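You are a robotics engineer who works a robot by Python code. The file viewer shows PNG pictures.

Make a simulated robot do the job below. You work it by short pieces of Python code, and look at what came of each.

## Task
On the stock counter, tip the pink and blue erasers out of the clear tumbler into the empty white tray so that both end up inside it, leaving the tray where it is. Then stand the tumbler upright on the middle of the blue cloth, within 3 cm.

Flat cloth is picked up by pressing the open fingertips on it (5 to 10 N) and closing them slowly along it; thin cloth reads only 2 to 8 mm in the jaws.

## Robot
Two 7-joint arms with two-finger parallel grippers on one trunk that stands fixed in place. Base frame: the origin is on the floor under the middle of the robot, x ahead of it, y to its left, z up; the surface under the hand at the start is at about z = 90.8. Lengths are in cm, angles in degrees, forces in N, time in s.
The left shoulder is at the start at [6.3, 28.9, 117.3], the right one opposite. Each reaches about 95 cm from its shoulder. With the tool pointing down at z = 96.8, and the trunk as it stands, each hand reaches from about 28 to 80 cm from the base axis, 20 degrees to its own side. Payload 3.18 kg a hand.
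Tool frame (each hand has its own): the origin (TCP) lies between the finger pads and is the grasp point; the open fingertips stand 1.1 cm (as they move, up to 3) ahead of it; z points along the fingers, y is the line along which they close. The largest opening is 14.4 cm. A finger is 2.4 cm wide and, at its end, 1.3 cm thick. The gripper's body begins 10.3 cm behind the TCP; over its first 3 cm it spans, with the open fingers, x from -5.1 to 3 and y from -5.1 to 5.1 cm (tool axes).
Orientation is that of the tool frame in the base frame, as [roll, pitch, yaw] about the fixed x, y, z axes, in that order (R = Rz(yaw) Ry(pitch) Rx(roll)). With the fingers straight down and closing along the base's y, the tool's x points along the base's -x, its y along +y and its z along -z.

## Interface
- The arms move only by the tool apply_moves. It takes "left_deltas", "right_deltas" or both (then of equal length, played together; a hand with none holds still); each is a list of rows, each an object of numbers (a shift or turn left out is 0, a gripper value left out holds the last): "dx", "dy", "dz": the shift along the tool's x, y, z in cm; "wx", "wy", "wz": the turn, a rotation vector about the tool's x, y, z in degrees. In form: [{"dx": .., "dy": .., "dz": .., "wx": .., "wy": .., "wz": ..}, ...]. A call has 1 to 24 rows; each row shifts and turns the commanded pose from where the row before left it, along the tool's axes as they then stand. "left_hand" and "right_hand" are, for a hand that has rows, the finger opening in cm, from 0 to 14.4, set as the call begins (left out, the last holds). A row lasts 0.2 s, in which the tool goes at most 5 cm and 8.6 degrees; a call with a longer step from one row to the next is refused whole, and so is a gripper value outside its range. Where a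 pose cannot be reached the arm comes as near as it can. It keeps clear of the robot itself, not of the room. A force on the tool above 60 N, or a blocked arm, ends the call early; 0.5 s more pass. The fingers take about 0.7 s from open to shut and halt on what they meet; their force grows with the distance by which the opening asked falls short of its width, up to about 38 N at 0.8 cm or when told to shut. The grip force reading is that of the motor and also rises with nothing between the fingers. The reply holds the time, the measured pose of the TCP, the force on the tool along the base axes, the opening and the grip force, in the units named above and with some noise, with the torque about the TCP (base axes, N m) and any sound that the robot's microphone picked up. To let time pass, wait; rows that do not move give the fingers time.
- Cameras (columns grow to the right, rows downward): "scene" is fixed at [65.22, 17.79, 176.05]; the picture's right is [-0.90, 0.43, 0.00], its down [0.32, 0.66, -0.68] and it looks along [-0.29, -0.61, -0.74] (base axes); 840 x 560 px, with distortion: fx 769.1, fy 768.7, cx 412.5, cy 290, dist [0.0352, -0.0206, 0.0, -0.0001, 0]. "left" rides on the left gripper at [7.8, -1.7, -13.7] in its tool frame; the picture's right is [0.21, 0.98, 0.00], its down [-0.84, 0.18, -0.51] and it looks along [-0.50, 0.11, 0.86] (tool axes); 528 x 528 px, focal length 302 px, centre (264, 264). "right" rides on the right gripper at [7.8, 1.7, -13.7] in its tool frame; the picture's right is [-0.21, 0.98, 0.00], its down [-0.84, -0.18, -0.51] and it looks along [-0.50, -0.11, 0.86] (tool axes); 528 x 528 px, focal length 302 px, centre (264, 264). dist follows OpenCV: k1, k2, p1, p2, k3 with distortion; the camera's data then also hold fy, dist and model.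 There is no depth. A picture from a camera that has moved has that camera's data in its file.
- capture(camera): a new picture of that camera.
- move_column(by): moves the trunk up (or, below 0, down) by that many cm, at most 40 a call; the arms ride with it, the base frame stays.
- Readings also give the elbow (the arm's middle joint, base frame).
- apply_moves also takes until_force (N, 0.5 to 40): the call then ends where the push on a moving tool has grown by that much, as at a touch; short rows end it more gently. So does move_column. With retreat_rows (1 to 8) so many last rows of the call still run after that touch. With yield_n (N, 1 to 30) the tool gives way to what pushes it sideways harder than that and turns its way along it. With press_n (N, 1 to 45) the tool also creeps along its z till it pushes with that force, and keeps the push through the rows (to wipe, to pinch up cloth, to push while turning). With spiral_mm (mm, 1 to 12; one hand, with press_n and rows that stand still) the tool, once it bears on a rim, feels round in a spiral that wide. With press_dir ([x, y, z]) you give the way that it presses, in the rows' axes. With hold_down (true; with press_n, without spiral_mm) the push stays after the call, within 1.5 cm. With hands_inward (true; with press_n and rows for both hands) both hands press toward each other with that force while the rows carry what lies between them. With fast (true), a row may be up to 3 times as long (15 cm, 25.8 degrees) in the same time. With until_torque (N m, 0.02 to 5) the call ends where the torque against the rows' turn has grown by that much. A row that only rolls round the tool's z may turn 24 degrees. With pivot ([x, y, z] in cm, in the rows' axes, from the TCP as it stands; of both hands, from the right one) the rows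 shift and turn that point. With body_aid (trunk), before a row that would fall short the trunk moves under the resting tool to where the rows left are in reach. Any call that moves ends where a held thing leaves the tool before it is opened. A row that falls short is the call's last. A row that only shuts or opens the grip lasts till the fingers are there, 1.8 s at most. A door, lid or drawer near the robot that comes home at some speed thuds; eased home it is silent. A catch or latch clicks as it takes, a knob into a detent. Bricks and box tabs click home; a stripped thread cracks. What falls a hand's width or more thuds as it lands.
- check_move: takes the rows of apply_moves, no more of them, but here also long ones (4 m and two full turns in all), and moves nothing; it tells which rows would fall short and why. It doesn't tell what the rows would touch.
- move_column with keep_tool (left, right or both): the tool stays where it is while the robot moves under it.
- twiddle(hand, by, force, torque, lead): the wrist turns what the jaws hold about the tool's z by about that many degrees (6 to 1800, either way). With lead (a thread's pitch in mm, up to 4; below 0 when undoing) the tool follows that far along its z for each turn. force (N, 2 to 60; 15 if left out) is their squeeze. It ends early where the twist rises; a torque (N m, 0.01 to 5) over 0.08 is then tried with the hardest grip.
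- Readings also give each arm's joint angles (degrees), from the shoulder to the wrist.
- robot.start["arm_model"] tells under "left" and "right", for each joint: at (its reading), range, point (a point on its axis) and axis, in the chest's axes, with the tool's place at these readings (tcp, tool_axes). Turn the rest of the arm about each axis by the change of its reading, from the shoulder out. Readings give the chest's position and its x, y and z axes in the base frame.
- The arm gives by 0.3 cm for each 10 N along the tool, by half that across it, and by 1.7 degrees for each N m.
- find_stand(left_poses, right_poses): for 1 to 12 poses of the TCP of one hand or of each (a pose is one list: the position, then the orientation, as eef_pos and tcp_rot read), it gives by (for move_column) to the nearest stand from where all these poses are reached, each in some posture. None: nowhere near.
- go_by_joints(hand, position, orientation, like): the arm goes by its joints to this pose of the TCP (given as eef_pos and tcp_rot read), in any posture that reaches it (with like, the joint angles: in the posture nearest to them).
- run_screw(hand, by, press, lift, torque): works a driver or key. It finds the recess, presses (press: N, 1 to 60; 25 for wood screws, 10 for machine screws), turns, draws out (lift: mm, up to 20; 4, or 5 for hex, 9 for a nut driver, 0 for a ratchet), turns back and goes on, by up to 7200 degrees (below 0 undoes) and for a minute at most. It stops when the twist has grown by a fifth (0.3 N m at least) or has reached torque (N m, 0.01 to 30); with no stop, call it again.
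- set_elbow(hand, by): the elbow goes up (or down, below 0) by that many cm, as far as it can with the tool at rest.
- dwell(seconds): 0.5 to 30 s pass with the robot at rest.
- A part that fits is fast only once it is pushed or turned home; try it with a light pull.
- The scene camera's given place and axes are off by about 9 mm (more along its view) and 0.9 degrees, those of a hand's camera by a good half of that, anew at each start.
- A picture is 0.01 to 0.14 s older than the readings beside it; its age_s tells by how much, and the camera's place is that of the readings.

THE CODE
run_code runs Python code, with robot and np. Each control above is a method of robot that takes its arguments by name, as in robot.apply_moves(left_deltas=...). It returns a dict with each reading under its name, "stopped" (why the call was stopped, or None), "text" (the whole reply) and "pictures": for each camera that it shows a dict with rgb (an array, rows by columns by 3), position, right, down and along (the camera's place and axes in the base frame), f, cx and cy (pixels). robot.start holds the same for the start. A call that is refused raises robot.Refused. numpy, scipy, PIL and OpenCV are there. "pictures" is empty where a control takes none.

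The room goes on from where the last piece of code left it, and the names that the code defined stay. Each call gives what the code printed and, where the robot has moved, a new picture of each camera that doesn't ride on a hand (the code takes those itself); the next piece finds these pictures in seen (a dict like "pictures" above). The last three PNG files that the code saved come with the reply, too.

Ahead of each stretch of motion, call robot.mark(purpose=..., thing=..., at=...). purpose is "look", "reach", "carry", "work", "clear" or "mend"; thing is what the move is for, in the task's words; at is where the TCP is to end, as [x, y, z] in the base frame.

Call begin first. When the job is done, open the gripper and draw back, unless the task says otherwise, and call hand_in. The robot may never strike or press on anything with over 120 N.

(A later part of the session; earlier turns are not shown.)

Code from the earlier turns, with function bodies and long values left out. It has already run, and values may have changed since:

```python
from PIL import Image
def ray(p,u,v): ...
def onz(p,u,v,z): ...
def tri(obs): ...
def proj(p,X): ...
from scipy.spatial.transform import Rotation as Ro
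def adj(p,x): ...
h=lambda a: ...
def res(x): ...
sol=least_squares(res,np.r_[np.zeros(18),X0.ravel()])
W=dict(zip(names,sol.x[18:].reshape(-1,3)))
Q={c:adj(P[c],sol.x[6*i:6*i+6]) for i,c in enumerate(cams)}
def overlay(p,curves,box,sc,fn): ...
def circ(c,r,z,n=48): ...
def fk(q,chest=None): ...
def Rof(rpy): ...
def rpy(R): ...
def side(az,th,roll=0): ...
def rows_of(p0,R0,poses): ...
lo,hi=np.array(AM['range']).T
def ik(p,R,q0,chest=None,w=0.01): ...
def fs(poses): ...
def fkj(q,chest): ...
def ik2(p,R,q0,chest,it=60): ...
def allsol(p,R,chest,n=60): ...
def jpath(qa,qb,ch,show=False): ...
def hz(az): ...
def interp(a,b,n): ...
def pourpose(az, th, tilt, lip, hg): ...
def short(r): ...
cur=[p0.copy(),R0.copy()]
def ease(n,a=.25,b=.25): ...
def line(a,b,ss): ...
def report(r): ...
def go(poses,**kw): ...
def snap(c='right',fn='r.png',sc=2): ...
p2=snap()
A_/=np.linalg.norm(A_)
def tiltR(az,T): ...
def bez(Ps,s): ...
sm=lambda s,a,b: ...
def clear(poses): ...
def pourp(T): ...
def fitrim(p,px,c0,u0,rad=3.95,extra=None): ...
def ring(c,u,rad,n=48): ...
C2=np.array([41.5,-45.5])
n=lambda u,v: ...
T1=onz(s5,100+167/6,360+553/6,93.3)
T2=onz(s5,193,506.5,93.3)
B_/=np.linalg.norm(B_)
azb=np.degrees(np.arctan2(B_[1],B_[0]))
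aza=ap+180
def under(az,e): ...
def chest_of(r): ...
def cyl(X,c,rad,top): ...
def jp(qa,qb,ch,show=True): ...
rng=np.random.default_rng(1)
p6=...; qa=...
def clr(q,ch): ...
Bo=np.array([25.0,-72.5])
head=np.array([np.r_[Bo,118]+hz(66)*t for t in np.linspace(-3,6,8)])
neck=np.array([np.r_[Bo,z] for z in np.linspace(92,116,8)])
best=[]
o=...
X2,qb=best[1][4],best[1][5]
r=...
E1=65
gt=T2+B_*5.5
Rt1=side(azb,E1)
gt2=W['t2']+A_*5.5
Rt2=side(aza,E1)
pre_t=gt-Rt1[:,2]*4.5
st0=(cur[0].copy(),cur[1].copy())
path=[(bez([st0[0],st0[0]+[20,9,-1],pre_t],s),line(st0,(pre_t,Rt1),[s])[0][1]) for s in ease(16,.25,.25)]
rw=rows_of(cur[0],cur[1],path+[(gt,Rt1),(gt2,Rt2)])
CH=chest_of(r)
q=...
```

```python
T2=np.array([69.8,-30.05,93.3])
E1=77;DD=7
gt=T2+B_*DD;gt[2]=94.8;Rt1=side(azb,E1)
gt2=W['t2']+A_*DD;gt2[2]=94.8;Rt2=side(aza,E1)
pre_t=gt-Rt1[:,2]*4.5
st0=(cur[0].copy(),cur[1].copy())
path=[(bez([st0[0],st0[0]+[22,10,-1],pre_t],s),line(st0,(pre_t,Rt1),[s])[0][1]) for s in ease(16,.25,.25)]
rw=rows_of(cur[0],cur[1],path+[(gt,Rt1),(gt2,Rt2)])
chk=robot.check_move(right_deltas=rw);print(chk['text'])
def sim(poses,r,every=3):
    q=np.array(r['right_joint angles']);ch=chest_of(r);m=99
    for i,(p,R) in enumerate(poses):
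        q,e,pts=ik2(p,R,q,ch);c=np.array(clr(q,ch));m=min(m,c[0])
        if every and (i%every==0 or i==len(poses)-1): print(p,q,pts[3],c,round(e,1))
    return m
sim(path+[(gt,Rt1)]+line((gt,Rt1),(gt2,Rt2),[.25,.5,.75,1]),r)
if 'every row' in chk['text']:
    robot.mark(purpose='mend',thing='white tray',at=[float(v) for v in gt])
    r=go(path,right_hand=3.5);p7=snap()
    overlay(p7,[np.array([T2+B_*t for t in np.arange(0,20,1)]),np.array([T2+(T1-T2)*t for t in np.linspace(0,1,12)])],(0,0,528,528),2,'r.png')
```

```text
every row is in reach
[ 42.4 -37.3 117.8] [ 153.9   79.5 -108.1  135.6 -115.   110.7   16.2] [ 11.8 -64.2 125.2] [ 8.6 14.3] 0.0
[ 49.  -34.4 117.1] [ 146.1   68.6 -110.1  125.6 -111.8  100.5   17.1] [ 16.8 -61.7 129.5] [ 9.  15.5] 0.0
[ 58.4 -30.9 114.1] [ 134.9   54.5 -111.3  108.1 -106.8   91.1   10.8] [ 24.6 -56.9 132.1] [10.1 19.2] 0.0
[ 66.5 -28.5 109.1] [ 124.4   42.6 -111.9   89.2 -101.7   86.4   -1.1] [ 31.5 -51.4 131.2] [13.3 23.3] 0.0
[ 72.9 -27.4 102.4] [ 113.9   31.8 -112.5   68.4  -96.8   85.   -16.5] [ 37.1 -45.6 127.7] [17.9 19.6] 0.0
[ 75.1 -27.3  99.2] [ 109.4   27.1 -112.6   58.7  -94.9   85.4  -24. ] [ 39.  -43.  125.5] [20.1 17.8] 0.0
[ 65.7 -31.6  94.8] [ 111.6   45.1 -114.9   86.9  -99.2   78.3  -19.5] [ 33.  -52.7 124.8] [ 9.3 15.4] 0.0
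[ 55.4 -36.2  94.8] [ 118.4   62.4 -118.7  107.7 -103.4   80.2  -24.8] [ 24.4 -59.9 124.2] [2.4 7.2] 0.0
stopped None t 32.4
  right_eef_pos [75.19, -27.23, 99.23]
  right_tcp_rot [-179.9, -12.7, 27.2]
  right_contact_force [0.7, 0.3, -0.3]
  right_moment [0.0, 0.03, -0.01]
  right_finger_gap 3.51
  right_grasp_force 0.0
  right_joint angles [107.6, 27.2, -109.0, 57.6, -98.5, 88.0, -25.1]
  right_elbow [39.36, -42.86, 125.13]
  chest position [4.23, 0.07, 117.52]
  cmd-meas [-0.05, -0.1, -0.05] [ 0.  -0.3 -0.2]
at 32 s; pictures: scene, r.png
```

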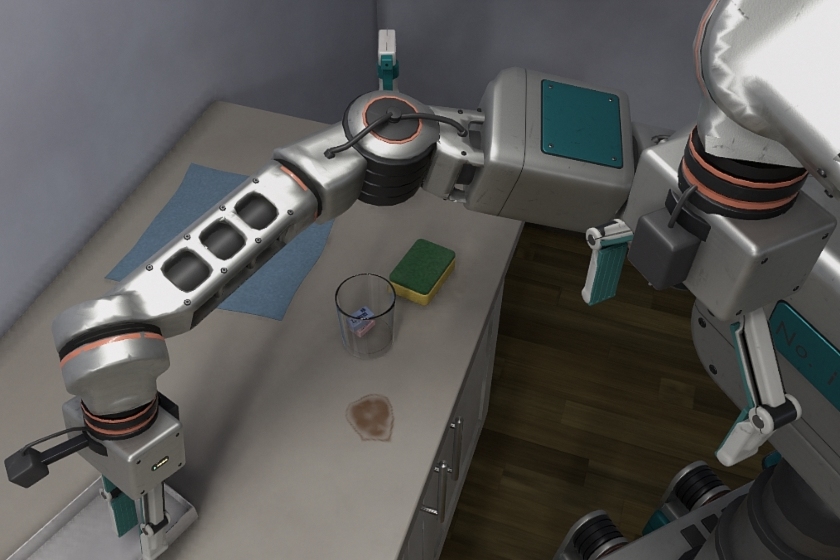

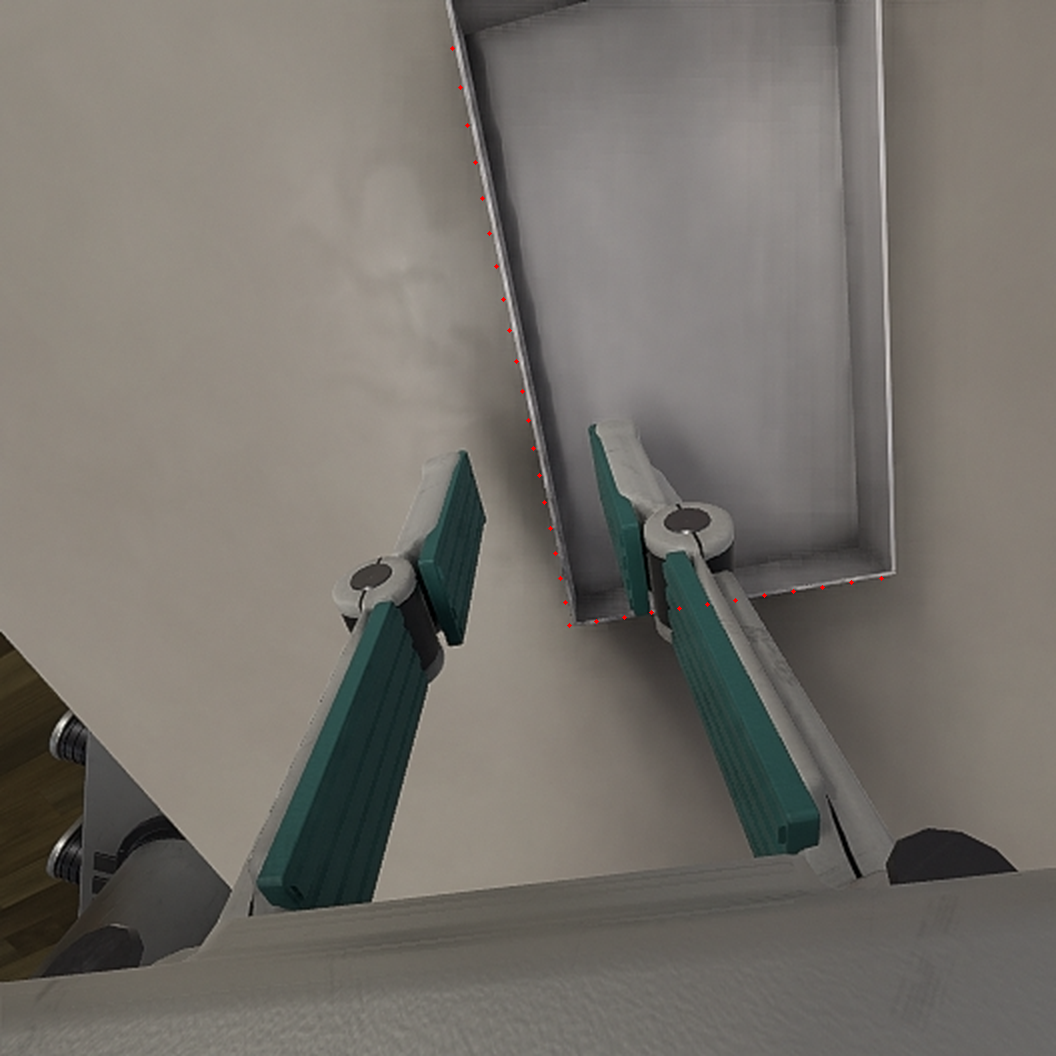

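```python
r=robot.set_elbow(hand='right',by=6);report(r)
r=go(line(cur,(gt,Rt1),ease(5,.2,.4)))
if not r['stopped']: r=go([(gt,Rt1)],right_hand=0)
p8=snap()
sim(line((gt,Rt1),(gt2,Rt2),np.linspace(0,1,7)),r,2)
```

```text
stopped None t 33.8
  right_eef_pos [75.21, -27.26, 99.22]
  right_tcp_rot [180.0, -12.8, 27.1]
  right_contact_force [0.2, 0.1, 0.1]
  right_moment [0.01, 0.02, -0.04]
  right_finger_gap 3.51
  right_grasp_force 0.0
  right_joint angles [119.0, 20.5, -137.4, 57.9, -67.3, 73.2, -26.7]
  right_elbow [38.55, -39.69, 130.55]
  chest position [4.23, 0.03, 117.5]
  cmd-meas [-0.07, -0.07, -0.04] [ 0.1 -0.2 -0.1]
stopped None t 35.3
  right_eef_pos [76.09, -26.78, 94.69]
  right_tcp_rot [-179.9, -12.8, 27.0]
  right_contact_force [-0.8, 0.4, 0.1]
  right_moment [-0.02, 0.02, 0.01]
  right_finger_gap 3.51
  right_grasp_force 0.1
  right_joint angles [111.4, 22.1, -127.6, 55.6, -78.3, 74.5, -24.2]
  right_elbow [40.01, -40.47, 126.08]
  chest position [4.25, -0.03, 117.24]
  cmd-meas [-0.05, -0.09, 0.11] [ 0.  -0.2 -0. ]
stopped None t 36.0
  right_eef_pos [76.1, -26.89, 95.06]
  right_tcp_rot [-179.9, -12.8, 27.0]
  right_contact_force [1.1, -0.7, 0.0]
  right_mean force [-0.12, -0.02, 0.18]
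  right_moment [0.03, -0.03, 0.01]
  right_finger_gap 0.29
  right_grasp_force 34.4
  right_joint angles [111.4, 22.1, -127.6, 55.5, -78.2, 74.6, -24.3]
  right_elbow [40.01, -40.47, 126.08]
  chest position [4.23, -0.03, 117.24]
  cmd-meas [-0.06, 0.02, -0.26] [ 0.  -0.2 -0. ]
[ 76.  -26.9  94.8] [ 111.4   22.3 -127.5   55.8  -78.3   74.1  -24. ] [ 39.8 -40.4 125.9] [22.5 18.2] 0.0
[ 69.2 -30.   94.8] [ 118.7   34.7 -130.1   78.1  -82.1   68.7  -19.8] [ 35.4 -47.6 128.6] [16.  18.3] 0.0
[ 62.3 -33.1  94.8] [ 125.5   45.5 -133.7   94.4  -86.4   67.   -20. ] [ 30.4 -53.3 129.6] [10.7 14.5] 0.0
[ 55.4 -36.2  94.8] [ 133.2   56.5 -138.6  107.5  -91.3   68.5  -23.6] [ 24.5 -58.1 129.2] [7.  7.2] 0.0
at 36 s; pictures: scene, r.png
```

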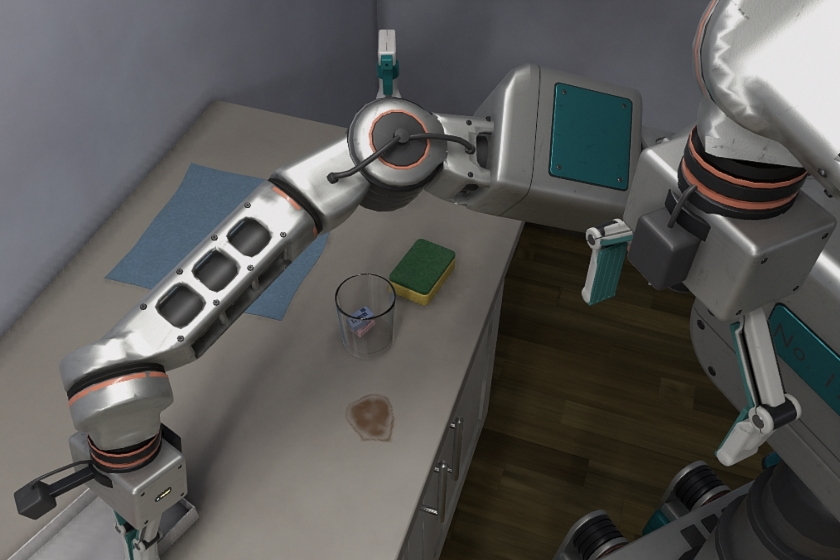

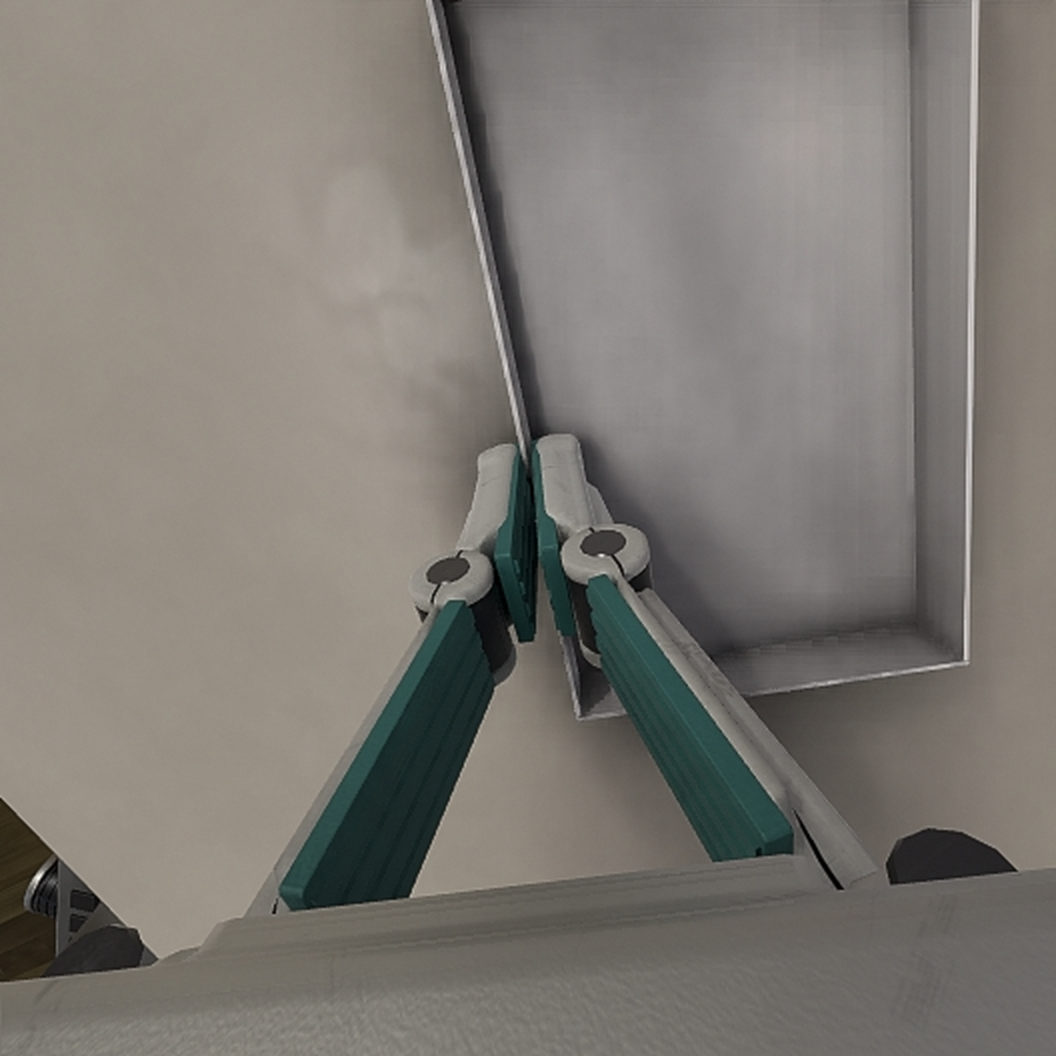

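```python
cur[0]=np.array(r['right_eef_pos'])
t2n=onz(p8,*h((579,718)),93.3);t1n=onz(p8,*h((968,662)),93.3);print(t2n,t1n,onz(p8,*h((433,0)),93.3))
Rz=Ro.from_rotvec([0,0,np.radians(aza-azb)]).as_matrix()
gt2=np.array([50.3,-41.0,93.3])+Rz@(cur[0]-t2n);print(gt2)
st0=(cur[0].copy(),cur[1].copy())
def traypose(s):
    p,R=line(st0,(gt2,Rt2),[s])[0];return (p+[0,0,.35*min(1,s/.05,(1-s)/.05)],R)
robot.mark(purpose='mend',thing='white tray',at=[float(v) for v in gt2])
r=go([traypose(.65*s) for s in ease(11,.25,.2)]);p9=snap()
print(clr(np.array(r['right_joint angles']),chest_of(r)))
sim([traypose(s) for s in np.linspace(.65,1,4)],r,1)
```

```text
[ 69.7 -30.1  93.3] [ 75.  -40.7  93.3] [ 86.9 -21.5  93.3]
[ 55.6 -36.1  95.1]
stopped None t 38.8
  right_eef_pos [62.61, -32.71, 95.11]
  right_tcp_rot [-179.8, -12.7, 38.0]
  right_contact_force [0.1, -0.9, -0.1]
  right_moment [-0.02, 0.04, -0.02]
  right_finger_gap 0.29
  right_grasp_force 34.0
  right_joint angles [120.2, 47.5, -125.2, 93.4, -92.8, 73.2, -20.2]
  right_elbow [30.87, -53.99, 127.51]
  chest position [4.29, 0.03, 117.32]
  cmd-meas [0.14, -0.14, 0.3] [ 0.  -0.4 -0.3]
(np.float64(8.985785129934204), np.float64(15.124161684008342))
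[ 62.7 -32.8  95.4] [ 120.5   47.7 -125.2   93.4  -92.9   73.2  -20.2] [ 30.6 -54.  127.6] [ 8.9 15.2] 0.0
[ 60.3 -33.9  95.4] [ 122.5   51.6 -126.3   98.4  -94.2   73.4  -21.2] [ 28.7 -55.8 127.5] [ 7.3 12.7] 0.0
[ 58.  -35.   95.4] [ 124.7   55.5 -127.6  103.   -95.6   74.1  -22.5] [ 26.6 -57.4 127.3] [ 5.9 10.1] 0.0
[ 55.6 -36.1  95.1] [ 126.6   59.6 -129.   107.3  -97.3   74.7  -24. ] [ 24.5 -59.  126.8] [4.7 7.5] 0.0
at 39 s; pictures: scene, r.png
```

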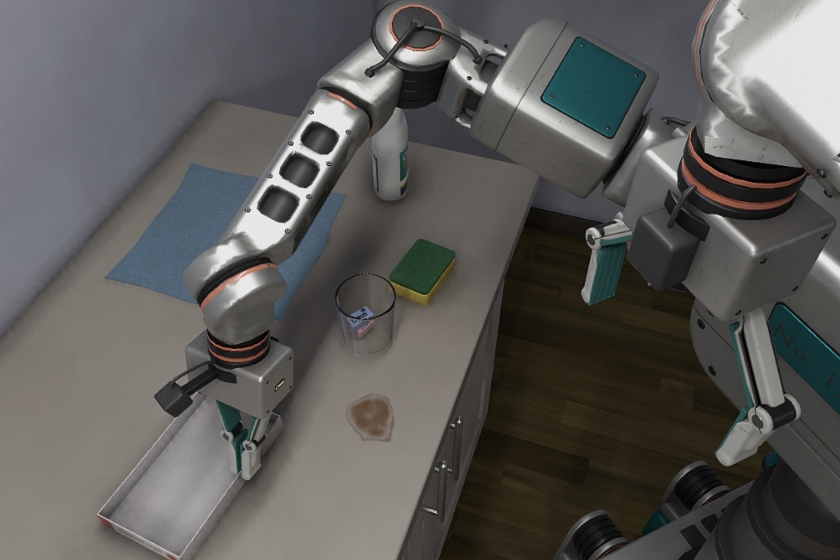

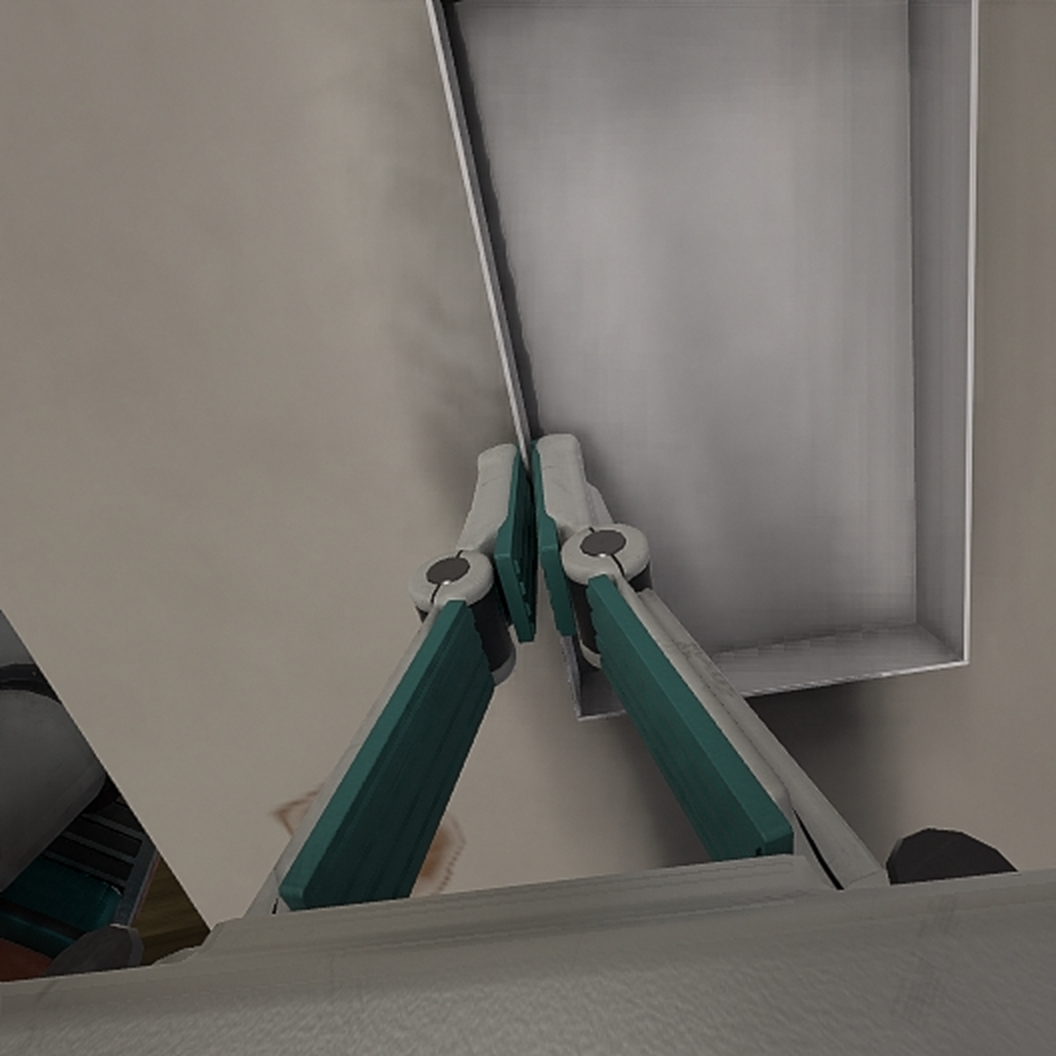

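```python
cur[0]=np.array(r['right_eef_pos'])
r=go(line(cur,(gt2,Rt2),ease(7,.2,.35)));p9=snap()
s9=adj(robot.capture(camera='scene')['pictures']['scene'],sol.x[:6])
trayline=[np.array([W[a]+(W[b]-W[a])*t for t in np.linspace(0,1,14)]) for a,b in [('t1','t2'),('t2','t3'),('t3','t4'),('t4','t1')]]
overlay(s9,trayline,(130,330,340,530),5,'s.png')
print(onz(p9,*h((579,718)),93.3),onz(p9,*h((968,662)),93.3),W['t2'],W['t1'])
l9=robot.capture(camera='left')['pictures']['left'];L9=adj(l9,sol.x[12:18])
Image.fromarray(l9['rgb']).crop((65,335,215,415)).resize((1500,800),Image.LANCZOS).save('l.png')
```

```text
stopped None t 40.6
  right_eef_pos [55.62, -36.1, 95.16]
  right_tcp_rot [-179.8, -12.6, 43.3]
  right_contact_force [0.0, -0.4, 0.0]
  right_moment [0.04, 0.03, -0.03]
  right_finger_gap 0.29
  right_grasp_force 34.7
  right_joint angles [123.4, 60.3, -125.0, 106.8, -99.4, 77.4, -24.7]
  right_elbow [24.51, -59.31, 125.74]
  chest position [4.17, 0.0, 117.47]
  cmd-meas [-0.06, 0.04, -0.1] [ 0.1 -0.4  0.1]
[ 50.4 -41.3  93.3] [ 58.6 -50.1  93.3] [ 50.3 -41.1  93.3] [ 58.3 -49.4  93.3]
at 41 s; pictures: scene, r.png, s.png, l.png
```

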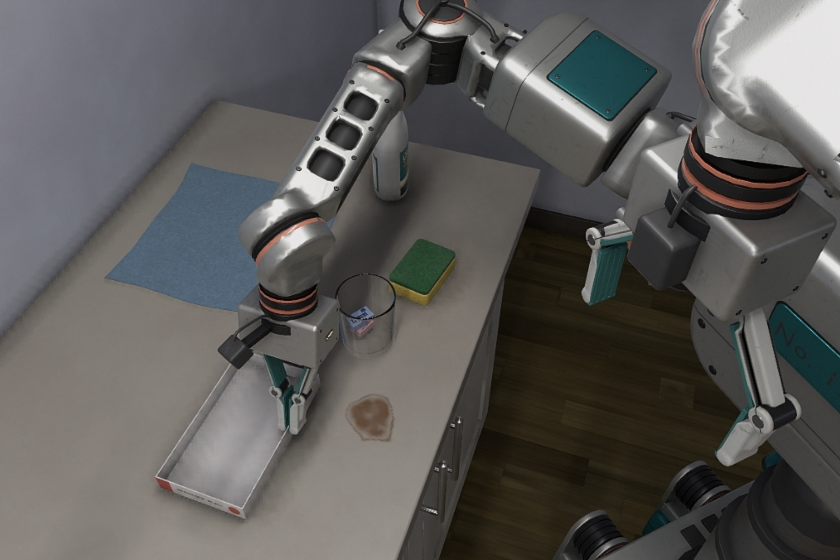

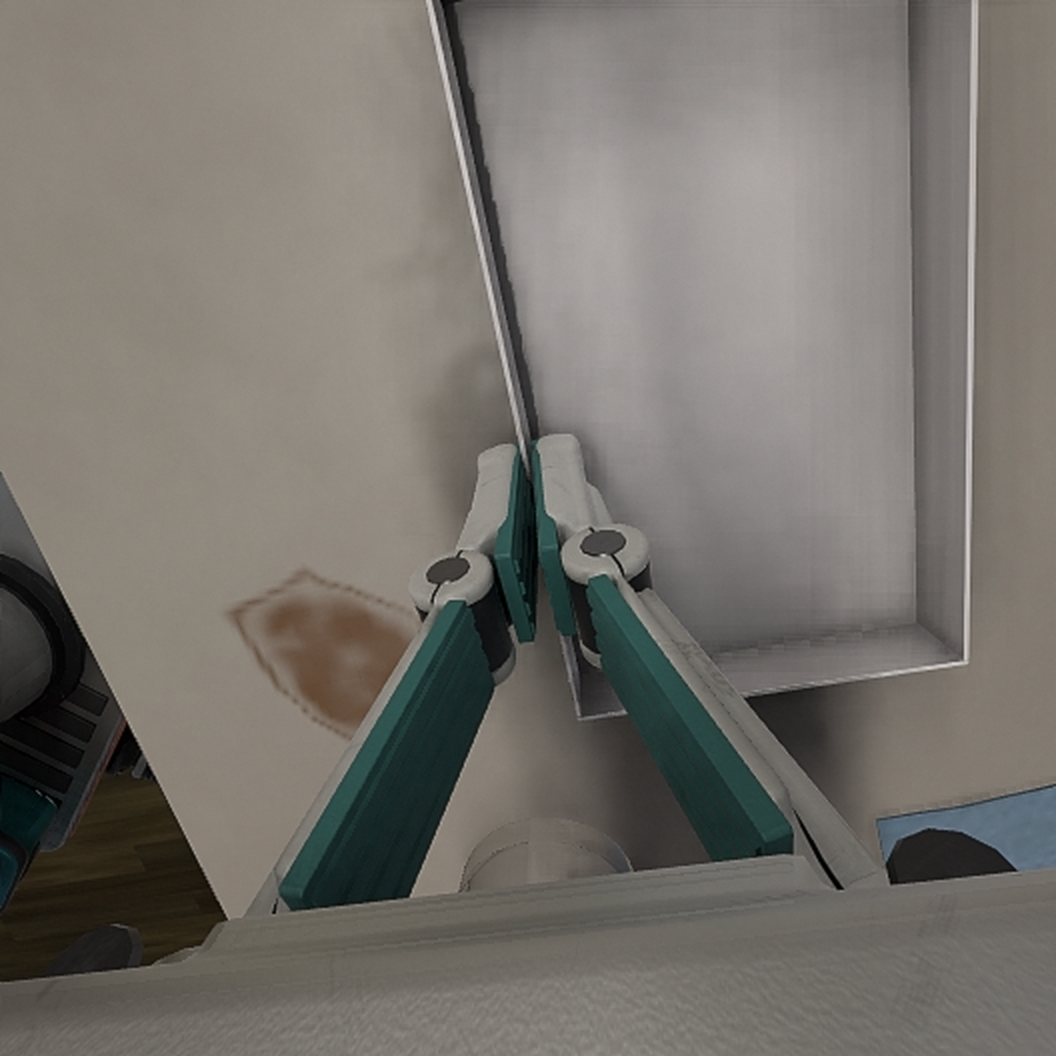

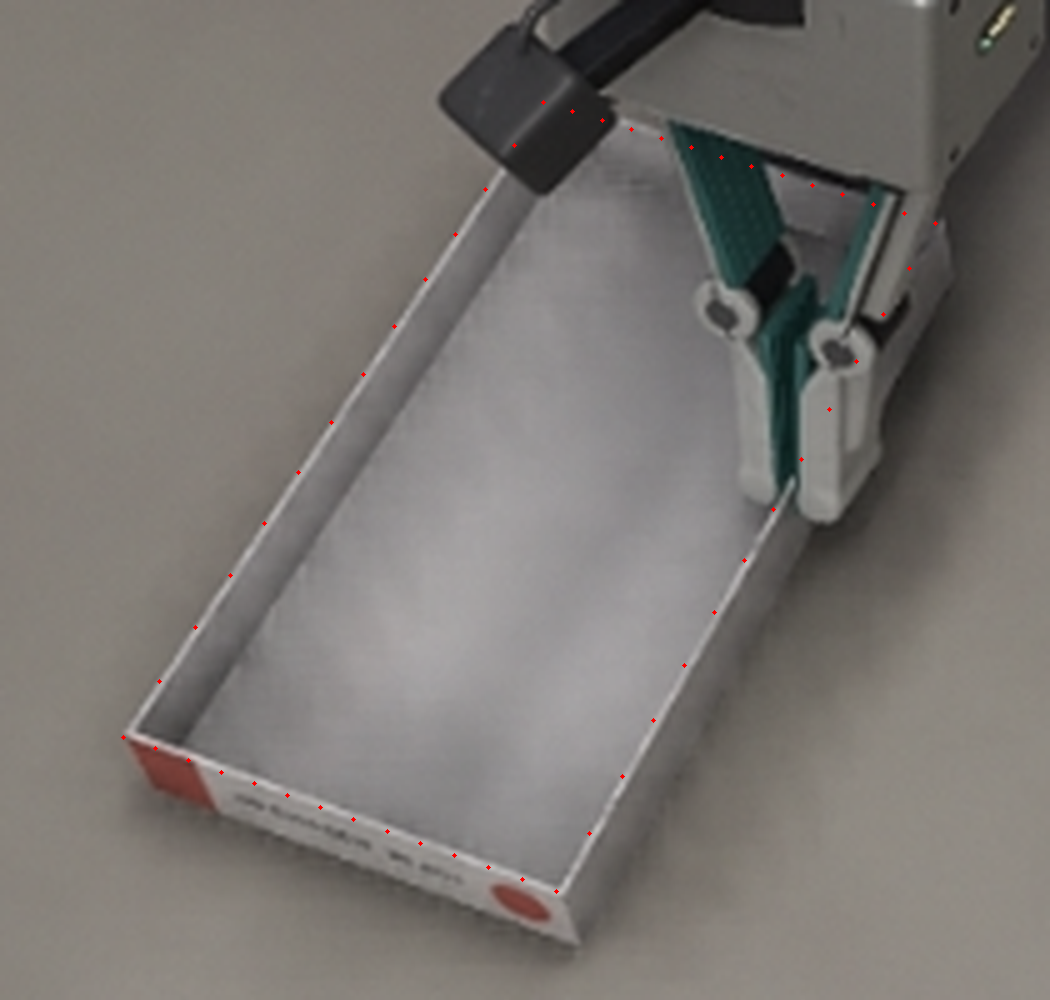

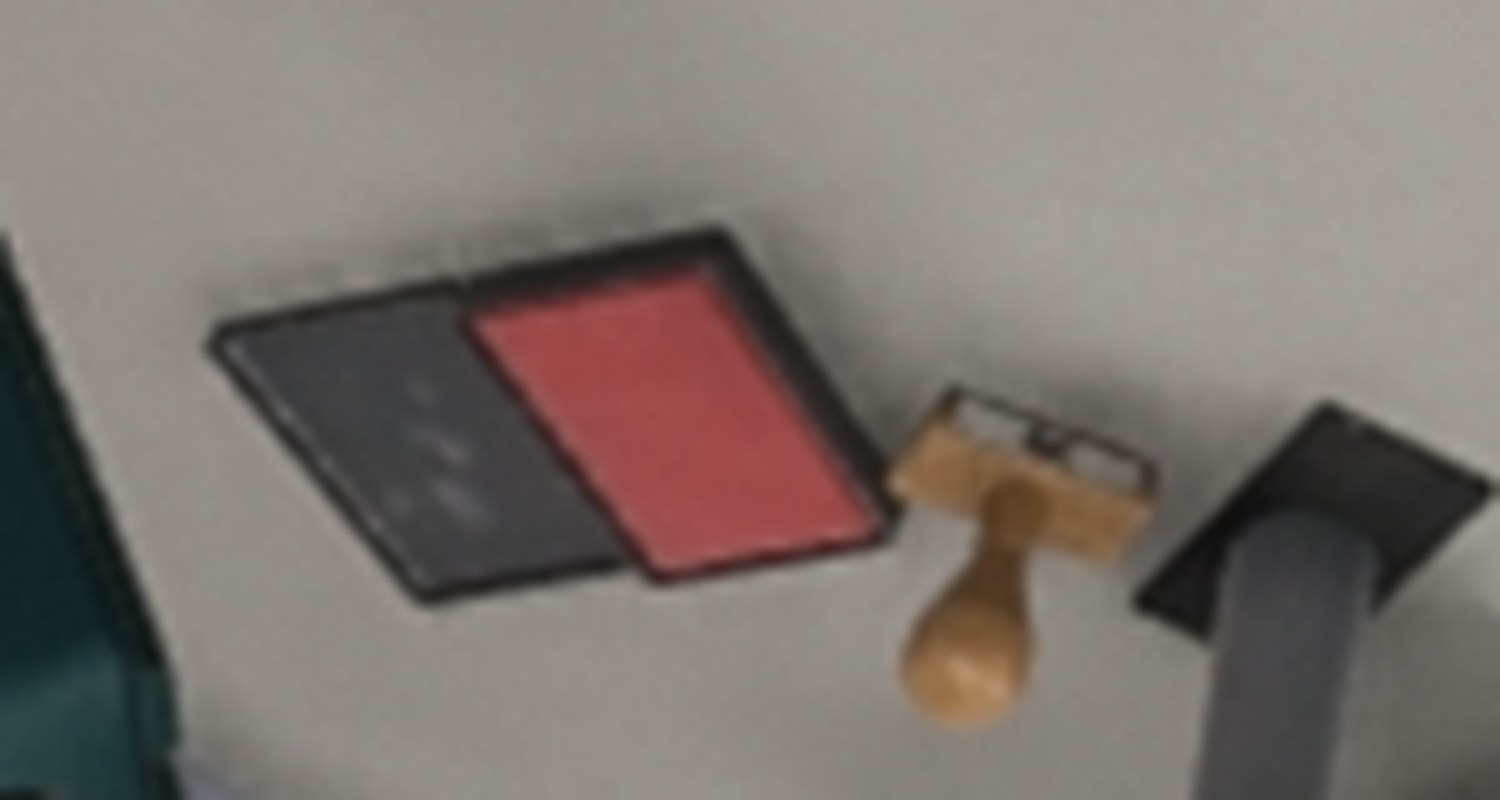

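```python
n9=lambda u,v:(65+u/10,335+v/10)
print('now: near front bottom',onz(L9,*n9(722,226),90.8),'far front bottom',onz(L9,*n9(903,510),90.8),'hinge near bottom',onz(L9,*n9(465,280),90.8),'lid near bottom',onz(L9,*n9(218,325),90.8))
print('was: near front bottom',onz(Q['left'],*o(543,80),90.8),'far front bottom',onz(Q['left'],*o(857,348),90.8),'lid near bottom',onz(Q['left'],*o(135,305),90.8))
for nm,a,b in [('red near front',(520,122),(755,679)),('red far front',(822,382),(823,715)),('red far hinge',(640,478),(784,747)),('red near hinge',(337,237),(719,713))]:
    print(nm,tri([(Q['left'],*o(*a)),(Q['right'],*h(b))])[0],onz(Q['left'],*o(*a),92.1))
for a in [(700,266),(875,526),(662,570),(470,318)]: print('red now',onz(L9,*n9(*a),92.1))
look=(np.array([85.,-31.5,100.5]),side(24,33))
st0=(cur[0].copy(),cur[1].copy())
path=[(bez([st0[0],st0[0]+[0,0,8],look[0]+[-14,-1,5],look[0]],s),line(st0,look,[np.clip((s-.1)/.9,0,1)**1.3])[0][1]) for s in ease(16,.2,.25)]
rw=rows_of(cur[0],cur[1],path);print(max(np.linalg.norm([w['dx'],w['dy'],w['dz']]) for w in rw))
chk=robot.check_move(right_deltas=rw);print(chk['text'])
m=sim(path,r,2)
if 'every row' in chk['text'] and m>3.5:
    r=go([st0],right_hand=6)
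    robot.mark(purpose='mend',thing='ink pad',at=[92.,-28.5,93.8])
    r=go(path);p10=snap(sc=3)
```

```text
now: near front bottom [ 90.2 -25.3  90.8] far front bottom [100.3 -20.5  90.8] hinge near bottom [ 93.6 -31.6  90.8] lid near bottom [ 96.6 -37.9  90.8]
Traceback (most recent call last):
  File "code31", line 4, in <module>
    print('was: near front bottom',onz(Q['left'],*o(543,80),90.8),'far front bottom',onz(Q['left'],*o(857,348),90.8),'lid near bottom',onz(Q['left'],*o(135,305),90.8))
                                                  ~^^^^^^^^
TypeError: 'numpy.ndarray' object is not callable
at 41 s; pictures: none, as the robot has not moved
```

```python
o0=lambda u,v:(65+u/10,325+v/10)
print('was: near front bottom',onz(Q['left'],*o0(543,80),90.8),'far front bottom',onz(Q['left'],*o0(857,348),90.8),'lid near bottom',onz(Q['left'],*o0(135,305),90.8))
for nm,a,b in [('red near front',(520,122),(755,679)),('red far front',(822,382),(823,715)),('red far hinge',(640,478),(784,747)),('red near hinge',(337,237),(719,713))]:
    print(nm,tri([(Q['left'],*o0(*a)),(Q['right'],*h(b))])[0],onz(Q['left'],*o0(*a),92.1))
for a in [(700,266),(875,526),(662,570),(470,318)]: print('red now',onz(L9,*n9(*a),92.1))
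look=(np.array([85.,-31.5,100.5]),side(24,33))
st0=(cur[0].copy(),cur[1].copy())
path=[(bez([st0[0],st0[0]+[0,0,8],look[0]+[-14,-1,5],look[0]],s),line(st0,look,[np.clip((s-.1)/.9,0,1)**1.3])[0][1]) for s in ease(16,.2,.25)]
rw=rows_of(cur[0],cur[1],path);print(max(np.linalg.norm([w['dx'],w['dy'],w['dz']]) for w in rw))
chk=robot.check_move(right_deltas=rw);print(chk['text'])
m=sim(path,r,2)
if 'every row' in chk['text'] and m>3.5:
    r=go([st0],right_hand=6)
    robot.mark(purpose='mend',thing='ink pad',at=[92.,-28.5,93.8])
    r=go(path);p10=snap(sc=3)
```

```text
was: near front bottom [ 82.7 -29.4  90.8] far front bottom [ 90.3 -21.9  90.8] lid near bottom [ 92.6 -39.5  90.8]
red near front [ 83.2 -29.5  91.8] [ 82.8 -29.4  92.1]
red far front [ 90.2 -22.4  92. ] [ 90.2 -22.4  92.1]
red far hinge [ 94.3 -26.7  92.3] [ 94.7 -26.8  92.1]
red near hinge [ 87.2 -33.7  92.3] [ 87.6 -33.8  92.1]
red now [ 90.2 -25.3  92.1]
red now [ 99.3 -20.8  92.1]
red now [102.3 -26.3  92.1]
red now [ 93.3 -30.9  92.1]
3.4226170526215056
every row is in reach
[ 55.6 -36.1  95.4] [ 123.6   60.5 -124.8  107.   -99.5   77.2  -24.5] [ 24.5 -59.3 126. ] [4.  7.6] 0.0
[ 56.1 -35.9  97.6] [ 125.5   59.7 -124.1  105.7  -98.3   79.7  -26.1] [ 24.6 -59.  126.8] [4.8 8.6] 0.0
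[ 58.7 -35.4 100.4] [ 125.8   59.5 -121.6  103.5  -97.    77.3  -24.5] [ 24.6 -58.9 127.1] [ 5.  11.3] 0.0
[ 63.  -34.5 102.2] [ 123.5   58.2 -118.4   99.6  -95.7   70.7  -20.9] [ 25.5 -58.4 126.8] [ 5.  15.2] 0.0
[ 68.5 -33.6 103. ] [ 118.8   55.7 -115.1   94.   -94.8   61.   -16.1] [ 27.4 -57.4 125.9] [ 5. 18.] 0.0
[ 74.8 -32.6 102.8] [ 112.2   52.  -111.7   86.7  -94.2   48.7  -10.4] [ 29.9 -55.8 124.2] [ 5.6 16. ] 0.0
[ 81.2 -31.8 101.7] [ 104.4   47.3 -108.2   77.7  -93.9   35.6   -4.8] [ 32.7 -53.6 121.5] [ 7.4 13.1] 0.0
[ 84.6 -31.5 100.6] [  99.7   44.  -105.9   71.6  -93.2   28.1   -2.4] [ 34.3 -52.  119.6] [ 9.1 11.1] 0.0
[ 85.  -31.5 100.5] [  99.1   43.6 -105.6   70.7  -93.1   27.2   -2.2] [ 34.5 -51.8 119.3] [ 9.4 10.8] 0.0
stopped None t 41.5
  right_eef_pos [55.59, -36.1, 95.16]
  right_tcp_rot [-180.0, -13.1, 43.4]
  right_contact_force [0.6, -0.7, 0.6]
  right_mean force [0.09, -0.19, 0.0]
  right_moment [0.01, -0.04, -0.02]
  right_finger_gap 5.96
  right_grasp_force 0.1
  right_joint angles [123.4, 60.8, -124.8, 107.3, -99.7, 76.9, -24.3]
  right_elbow [24.34, -59.24, 125.75]
  chest position [4.18, -0.01, 117.47]
  cmd-meas [-0.03, 0.04, -0.1] [-0.1  0.1  0.1]
stopped None t 45.2
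  right_eef_pos [85.11, -31.43, 100.68]
  right_tcp_rot [179.9, -57.1, 24.3]
  right_contact_force [0.1, -0.1, -0.2]
  right_moment [0.04, 0.01, 0.03]
  right_finger_gap 5.96
  right_grasp_force 0.2
  right_joint angles [99.2, 43.8, -105.3, 70.8, -93.0, 27.3, -2.5]
  right_elbow [34.64, -52.09, 119.34]
  chest position [4.17, 0.01, 117.45]
  cmd-meas [-0.11, -0.07, -0.18] [ 0.   0.1 -0.2]
at 45 s; pictures: scene, r.png
```

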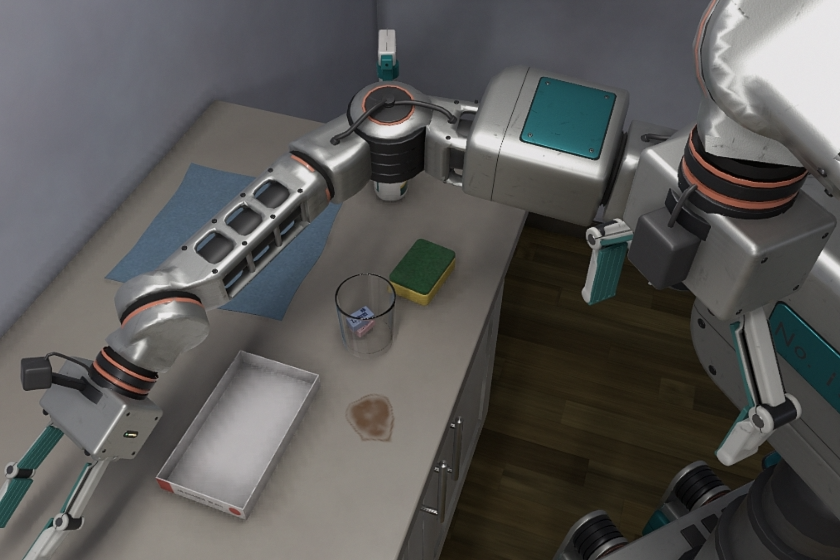

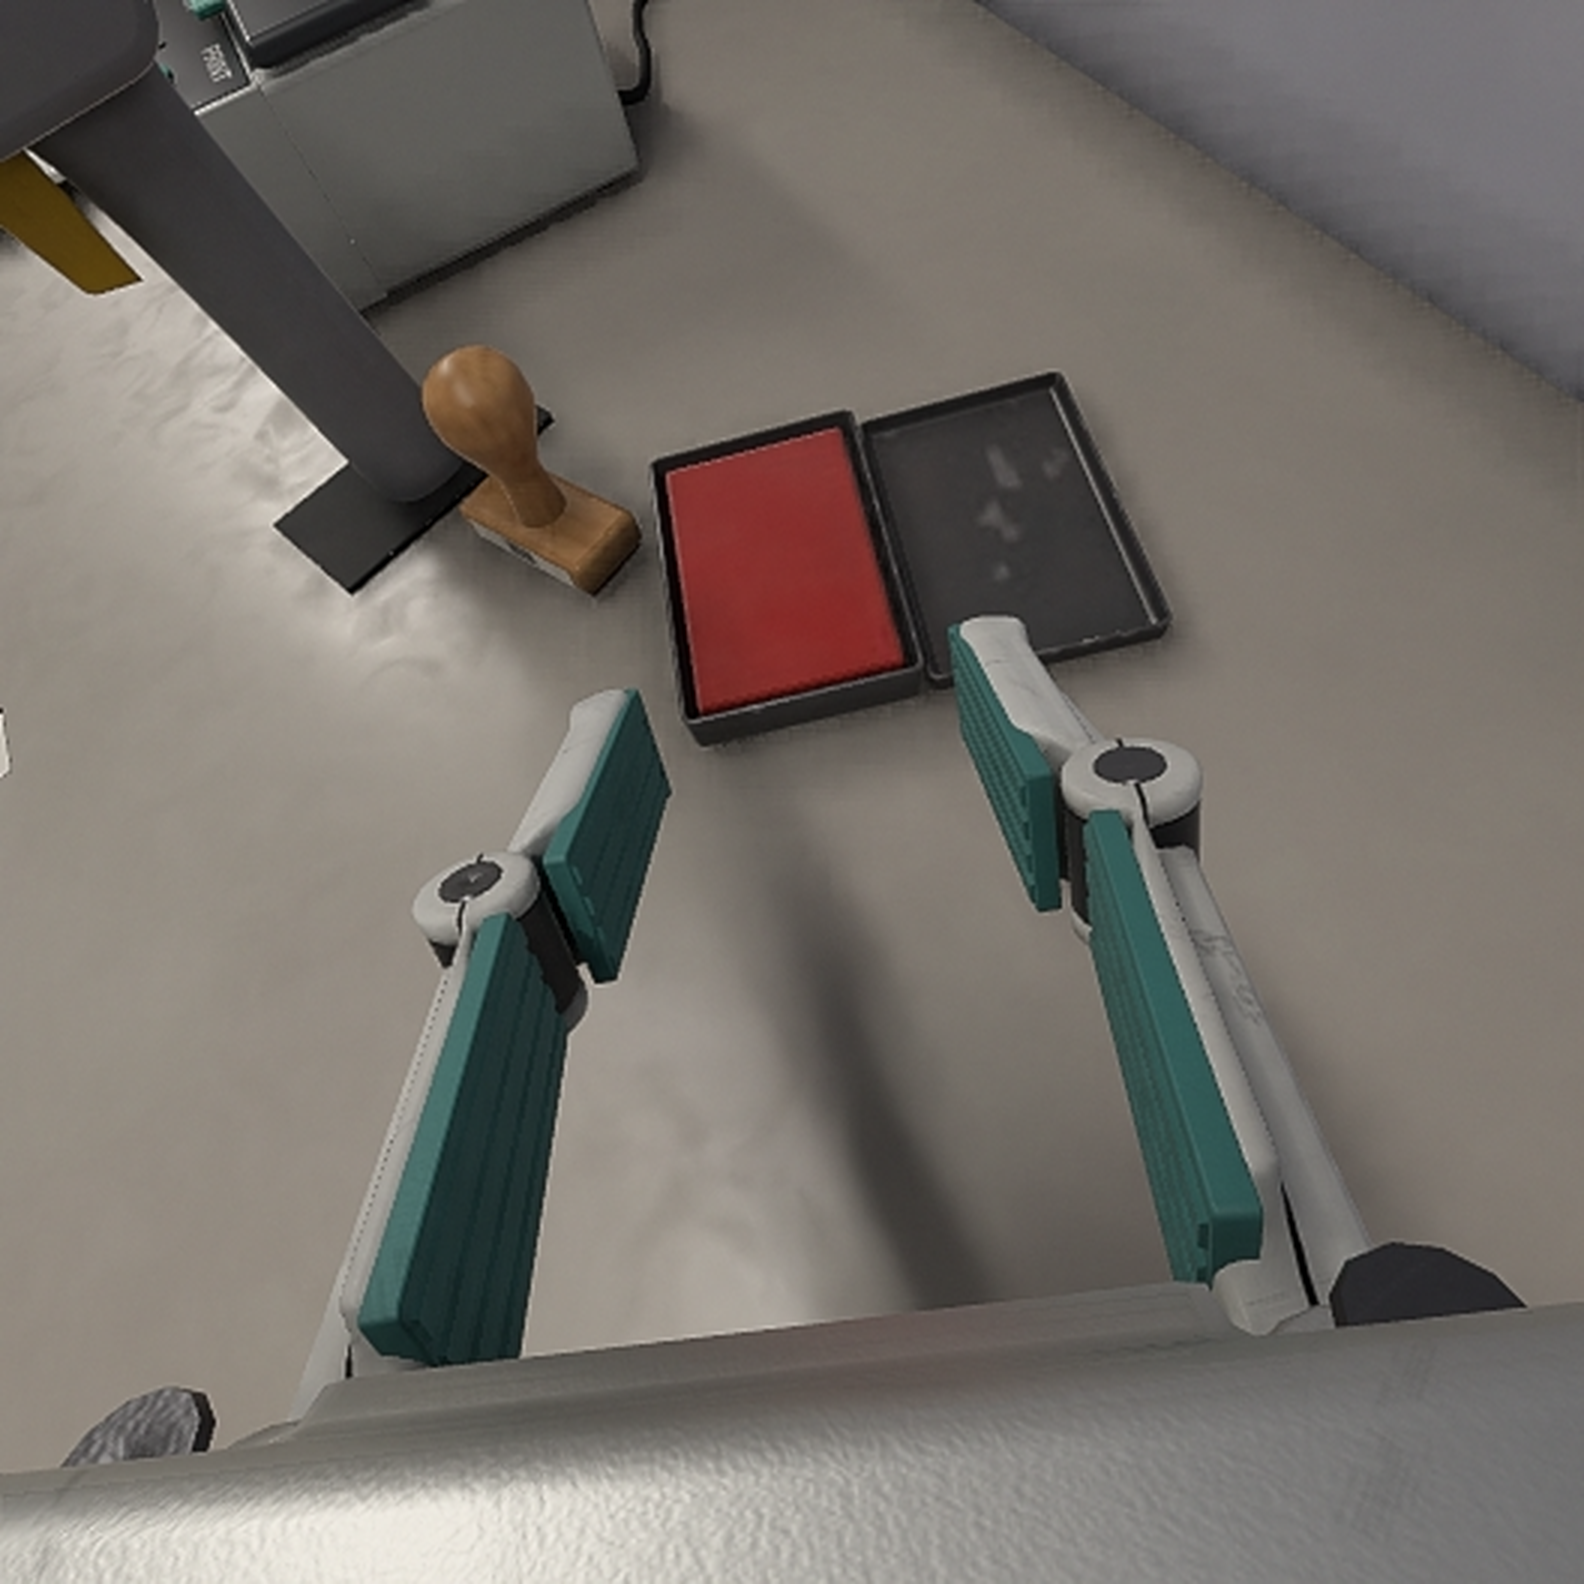

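```python
t3=lambda a:(a[0]/3,a[1]/3)
nfb=onz(p10,*t3((701,747)),90.8);print('near front bottom',nfb)
for z in [92.0,92.2,92.4]: print(z,onz(p10,*t3((687,722)),z))
for nm,a,b in [('red nf',(699,713),(700,266)),('red ff',(665,472),(875,526)),('red fh',(839,429),(662,570)),('red nh',(904,662),(470,318)),('lid far',(1059,372),(424,606)),('lid near',(1169,624),(207,343)),('knob',(479,402),(968,660))]:
    print(nm,tri([(p10,*t3(a)),(L9,*n9(*b))]))
PB=np.array([onz(p10,*t3(a),92.2) for a in [(686,723),(923,668),(851,409),(650,461)]]);print(PB,np.linalg.norm(PB[0]-PB[1]),np.linalg.norm(PB[1]-PB[2]))
D_=PB[2]+PB[3]-PB[0]-PB[1];D_/=np.linalg.norm(D_);azp=np.degrees(np.arctan2(D_[1],D_[0]));print(azp)
def tip(p,px,pos,R,y):
    oo,d=ray(p,*px);oo=R.T@(oo-pos);d=R.T@d;return np.round(oo+d*(y-oo[1])/d[1],2).tolist(),np.round(oo,2).tolist()
pm,Rm=np.array(r['right_eef_pos']),Rof(r['right_tcp_rot'])
for px,y in [((637,690),-2.98),((672,793),-2.98),((949,630),2.98)]: print(tip(p10,t3(px),pm,Rm,y+.15))
for px,y in [((403,466),-3.77),((429,535),-3.77)]: print(tip(p2,h(px),np.array([40.39,-45.89,95.89]),Rof([-179.6,-58.2,-97.3]),y+.15))
for e in [30,35,40]:
    R=side(azp,e);tp=(PB[0]+PB[1])/2+D_*2.5;tp[2]=91.4;g=tp-R@[-1.2,0,2.8]
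    print(e,g,short(robot.check_move(right_deltas=rows_of(cur[0],cur[1],[(g+[0,0,2],R),(g,R)]))))
    sim(line(cur,(g,R),[.3,.6,1]),r,5)
for e in [20,25,30]:
  for az in [10,20]:
    R=side(az,e);g=np.array([96.5,-17,97.3])-R[:,2]*1.3
    print('stamp',e,az,short(robot.check_move(right_deltas=rows_of(cur[0],cur[1],[(g-R[:,2]*5,R),(g,R)]))))
```

```text
near front bottom [ 90.  -25.2  90.8]
92.0 [ 90.2 -25.   92. ]
92.2 [ 90.1 -25.1  92.2]
92.4 [ 90.  -25.2  92.4]
red nf (array([ 90.5, -25.4,  92. ]), [np.float64(0.07529499804469347), np.float64(0.07529499804468341)])
red ff (array([ 99.4, -20.8,  92.1]), [np.float64(0.08181153890946374), np.float64(0.08181153890943811)])
red fh (array([102.2, -26.3,  92.1]), [np.float64(0.0327998776135312), np.float64(0.03279987761351304)])
red nh (array([ 93.3, -30.9,  92.1]), [np.float64(0.02109713101915731), np.float64(0.02109713101914553)])
lid far (array([106.6, -33. ,  91.2]), [np.float64(0.03279987782330643), np.float64(0.0327998778233062)])
lid near (array([ 96.6, -37.9,  91.3]), [np.float64(0.07305962462537852), np.float64(0.07305962462535404)])
knob (array([ 97. , -17.1,  97. ]), [np.float64(0.007230759104768413), np.float64(0.007230759104739808)])
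[[ 90.  -25.1  92.2]
 [ 93.2 -31.5  92.2]
 [103.  -26.6  92.2]
 [ 99.8 -20.1  92.2]] 7.1467748662131925 11.030216676862356
27.05354797522362
([0.98, -2.83, 3.17], [7.7, 1.81, -13.7])
([-1.55, -2.83, 3.26], [7.7, 1.81, -13.7])
([2.43, 3.13, -0.6], [7.7, 1.81, -13.7])
([1.4, -3.62, 2.78], [7.98, 1.56, -13.58])
([-1.16, -3.62, 2.96], [7.98, 1.56, -13.58])
30 [ 92.2 -28.   93.8] every row is in reach
[ 87.2 -30.5  98.5] [  94.5   39.6 -102.1   63.5  -87.1   25.8  -10.7] [ 36.2 -49.7 117.2] [11.9  8.8] 0.0
[ 92.2 -28.   93.8] [ 83.2  26.  -87.2  38.4 -71.7  29.7 -42.7] [ 39.7 -42.  111.4] [20.9  3.5] 0.0
35 [ 92.4 -27.9  94. ] every row is in reach
[ 87.2 -30.4  98.5] [  95.2   38.8 -102.5   62.4  -86.5   28.1  -11.9] [ 36.4 -49.3 117.6] [12.4  9.3] 0.0
[ 92.4 -27.9  94. ] [ 86.1  22.4 -90.6  32.1 -72.5  36.8 -43.6] [ 40.7 -39.8 112.8] [22.8  5.5] 0.0
40 [ 92.6 -27.8  94.1] every row is in reach
[ 87.3 -30.4  98.6] [  95.8   38.  -102.9   61.2  -86.    30.3  -13.2] [ 36.7 -48.9 117.9] [12.9  9.8] 0.0
[ 92.6 -27.8  94.1] [ 87.9  15.4 -92.3  19.  -71.8  46.3 -50.2] [ 41.9 -35.5 113.8] [26.3  7.7] 0.0
stamp 20 10 every row is in reach
stamp 20 20 every row is in reach
stamp 25 10 every row is in reach
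stamp 25 20 every row is in reach
stamp 30 10 every row is in reach
stamp 30 20 every row is in reach
at 45 s; pictures: scene
```

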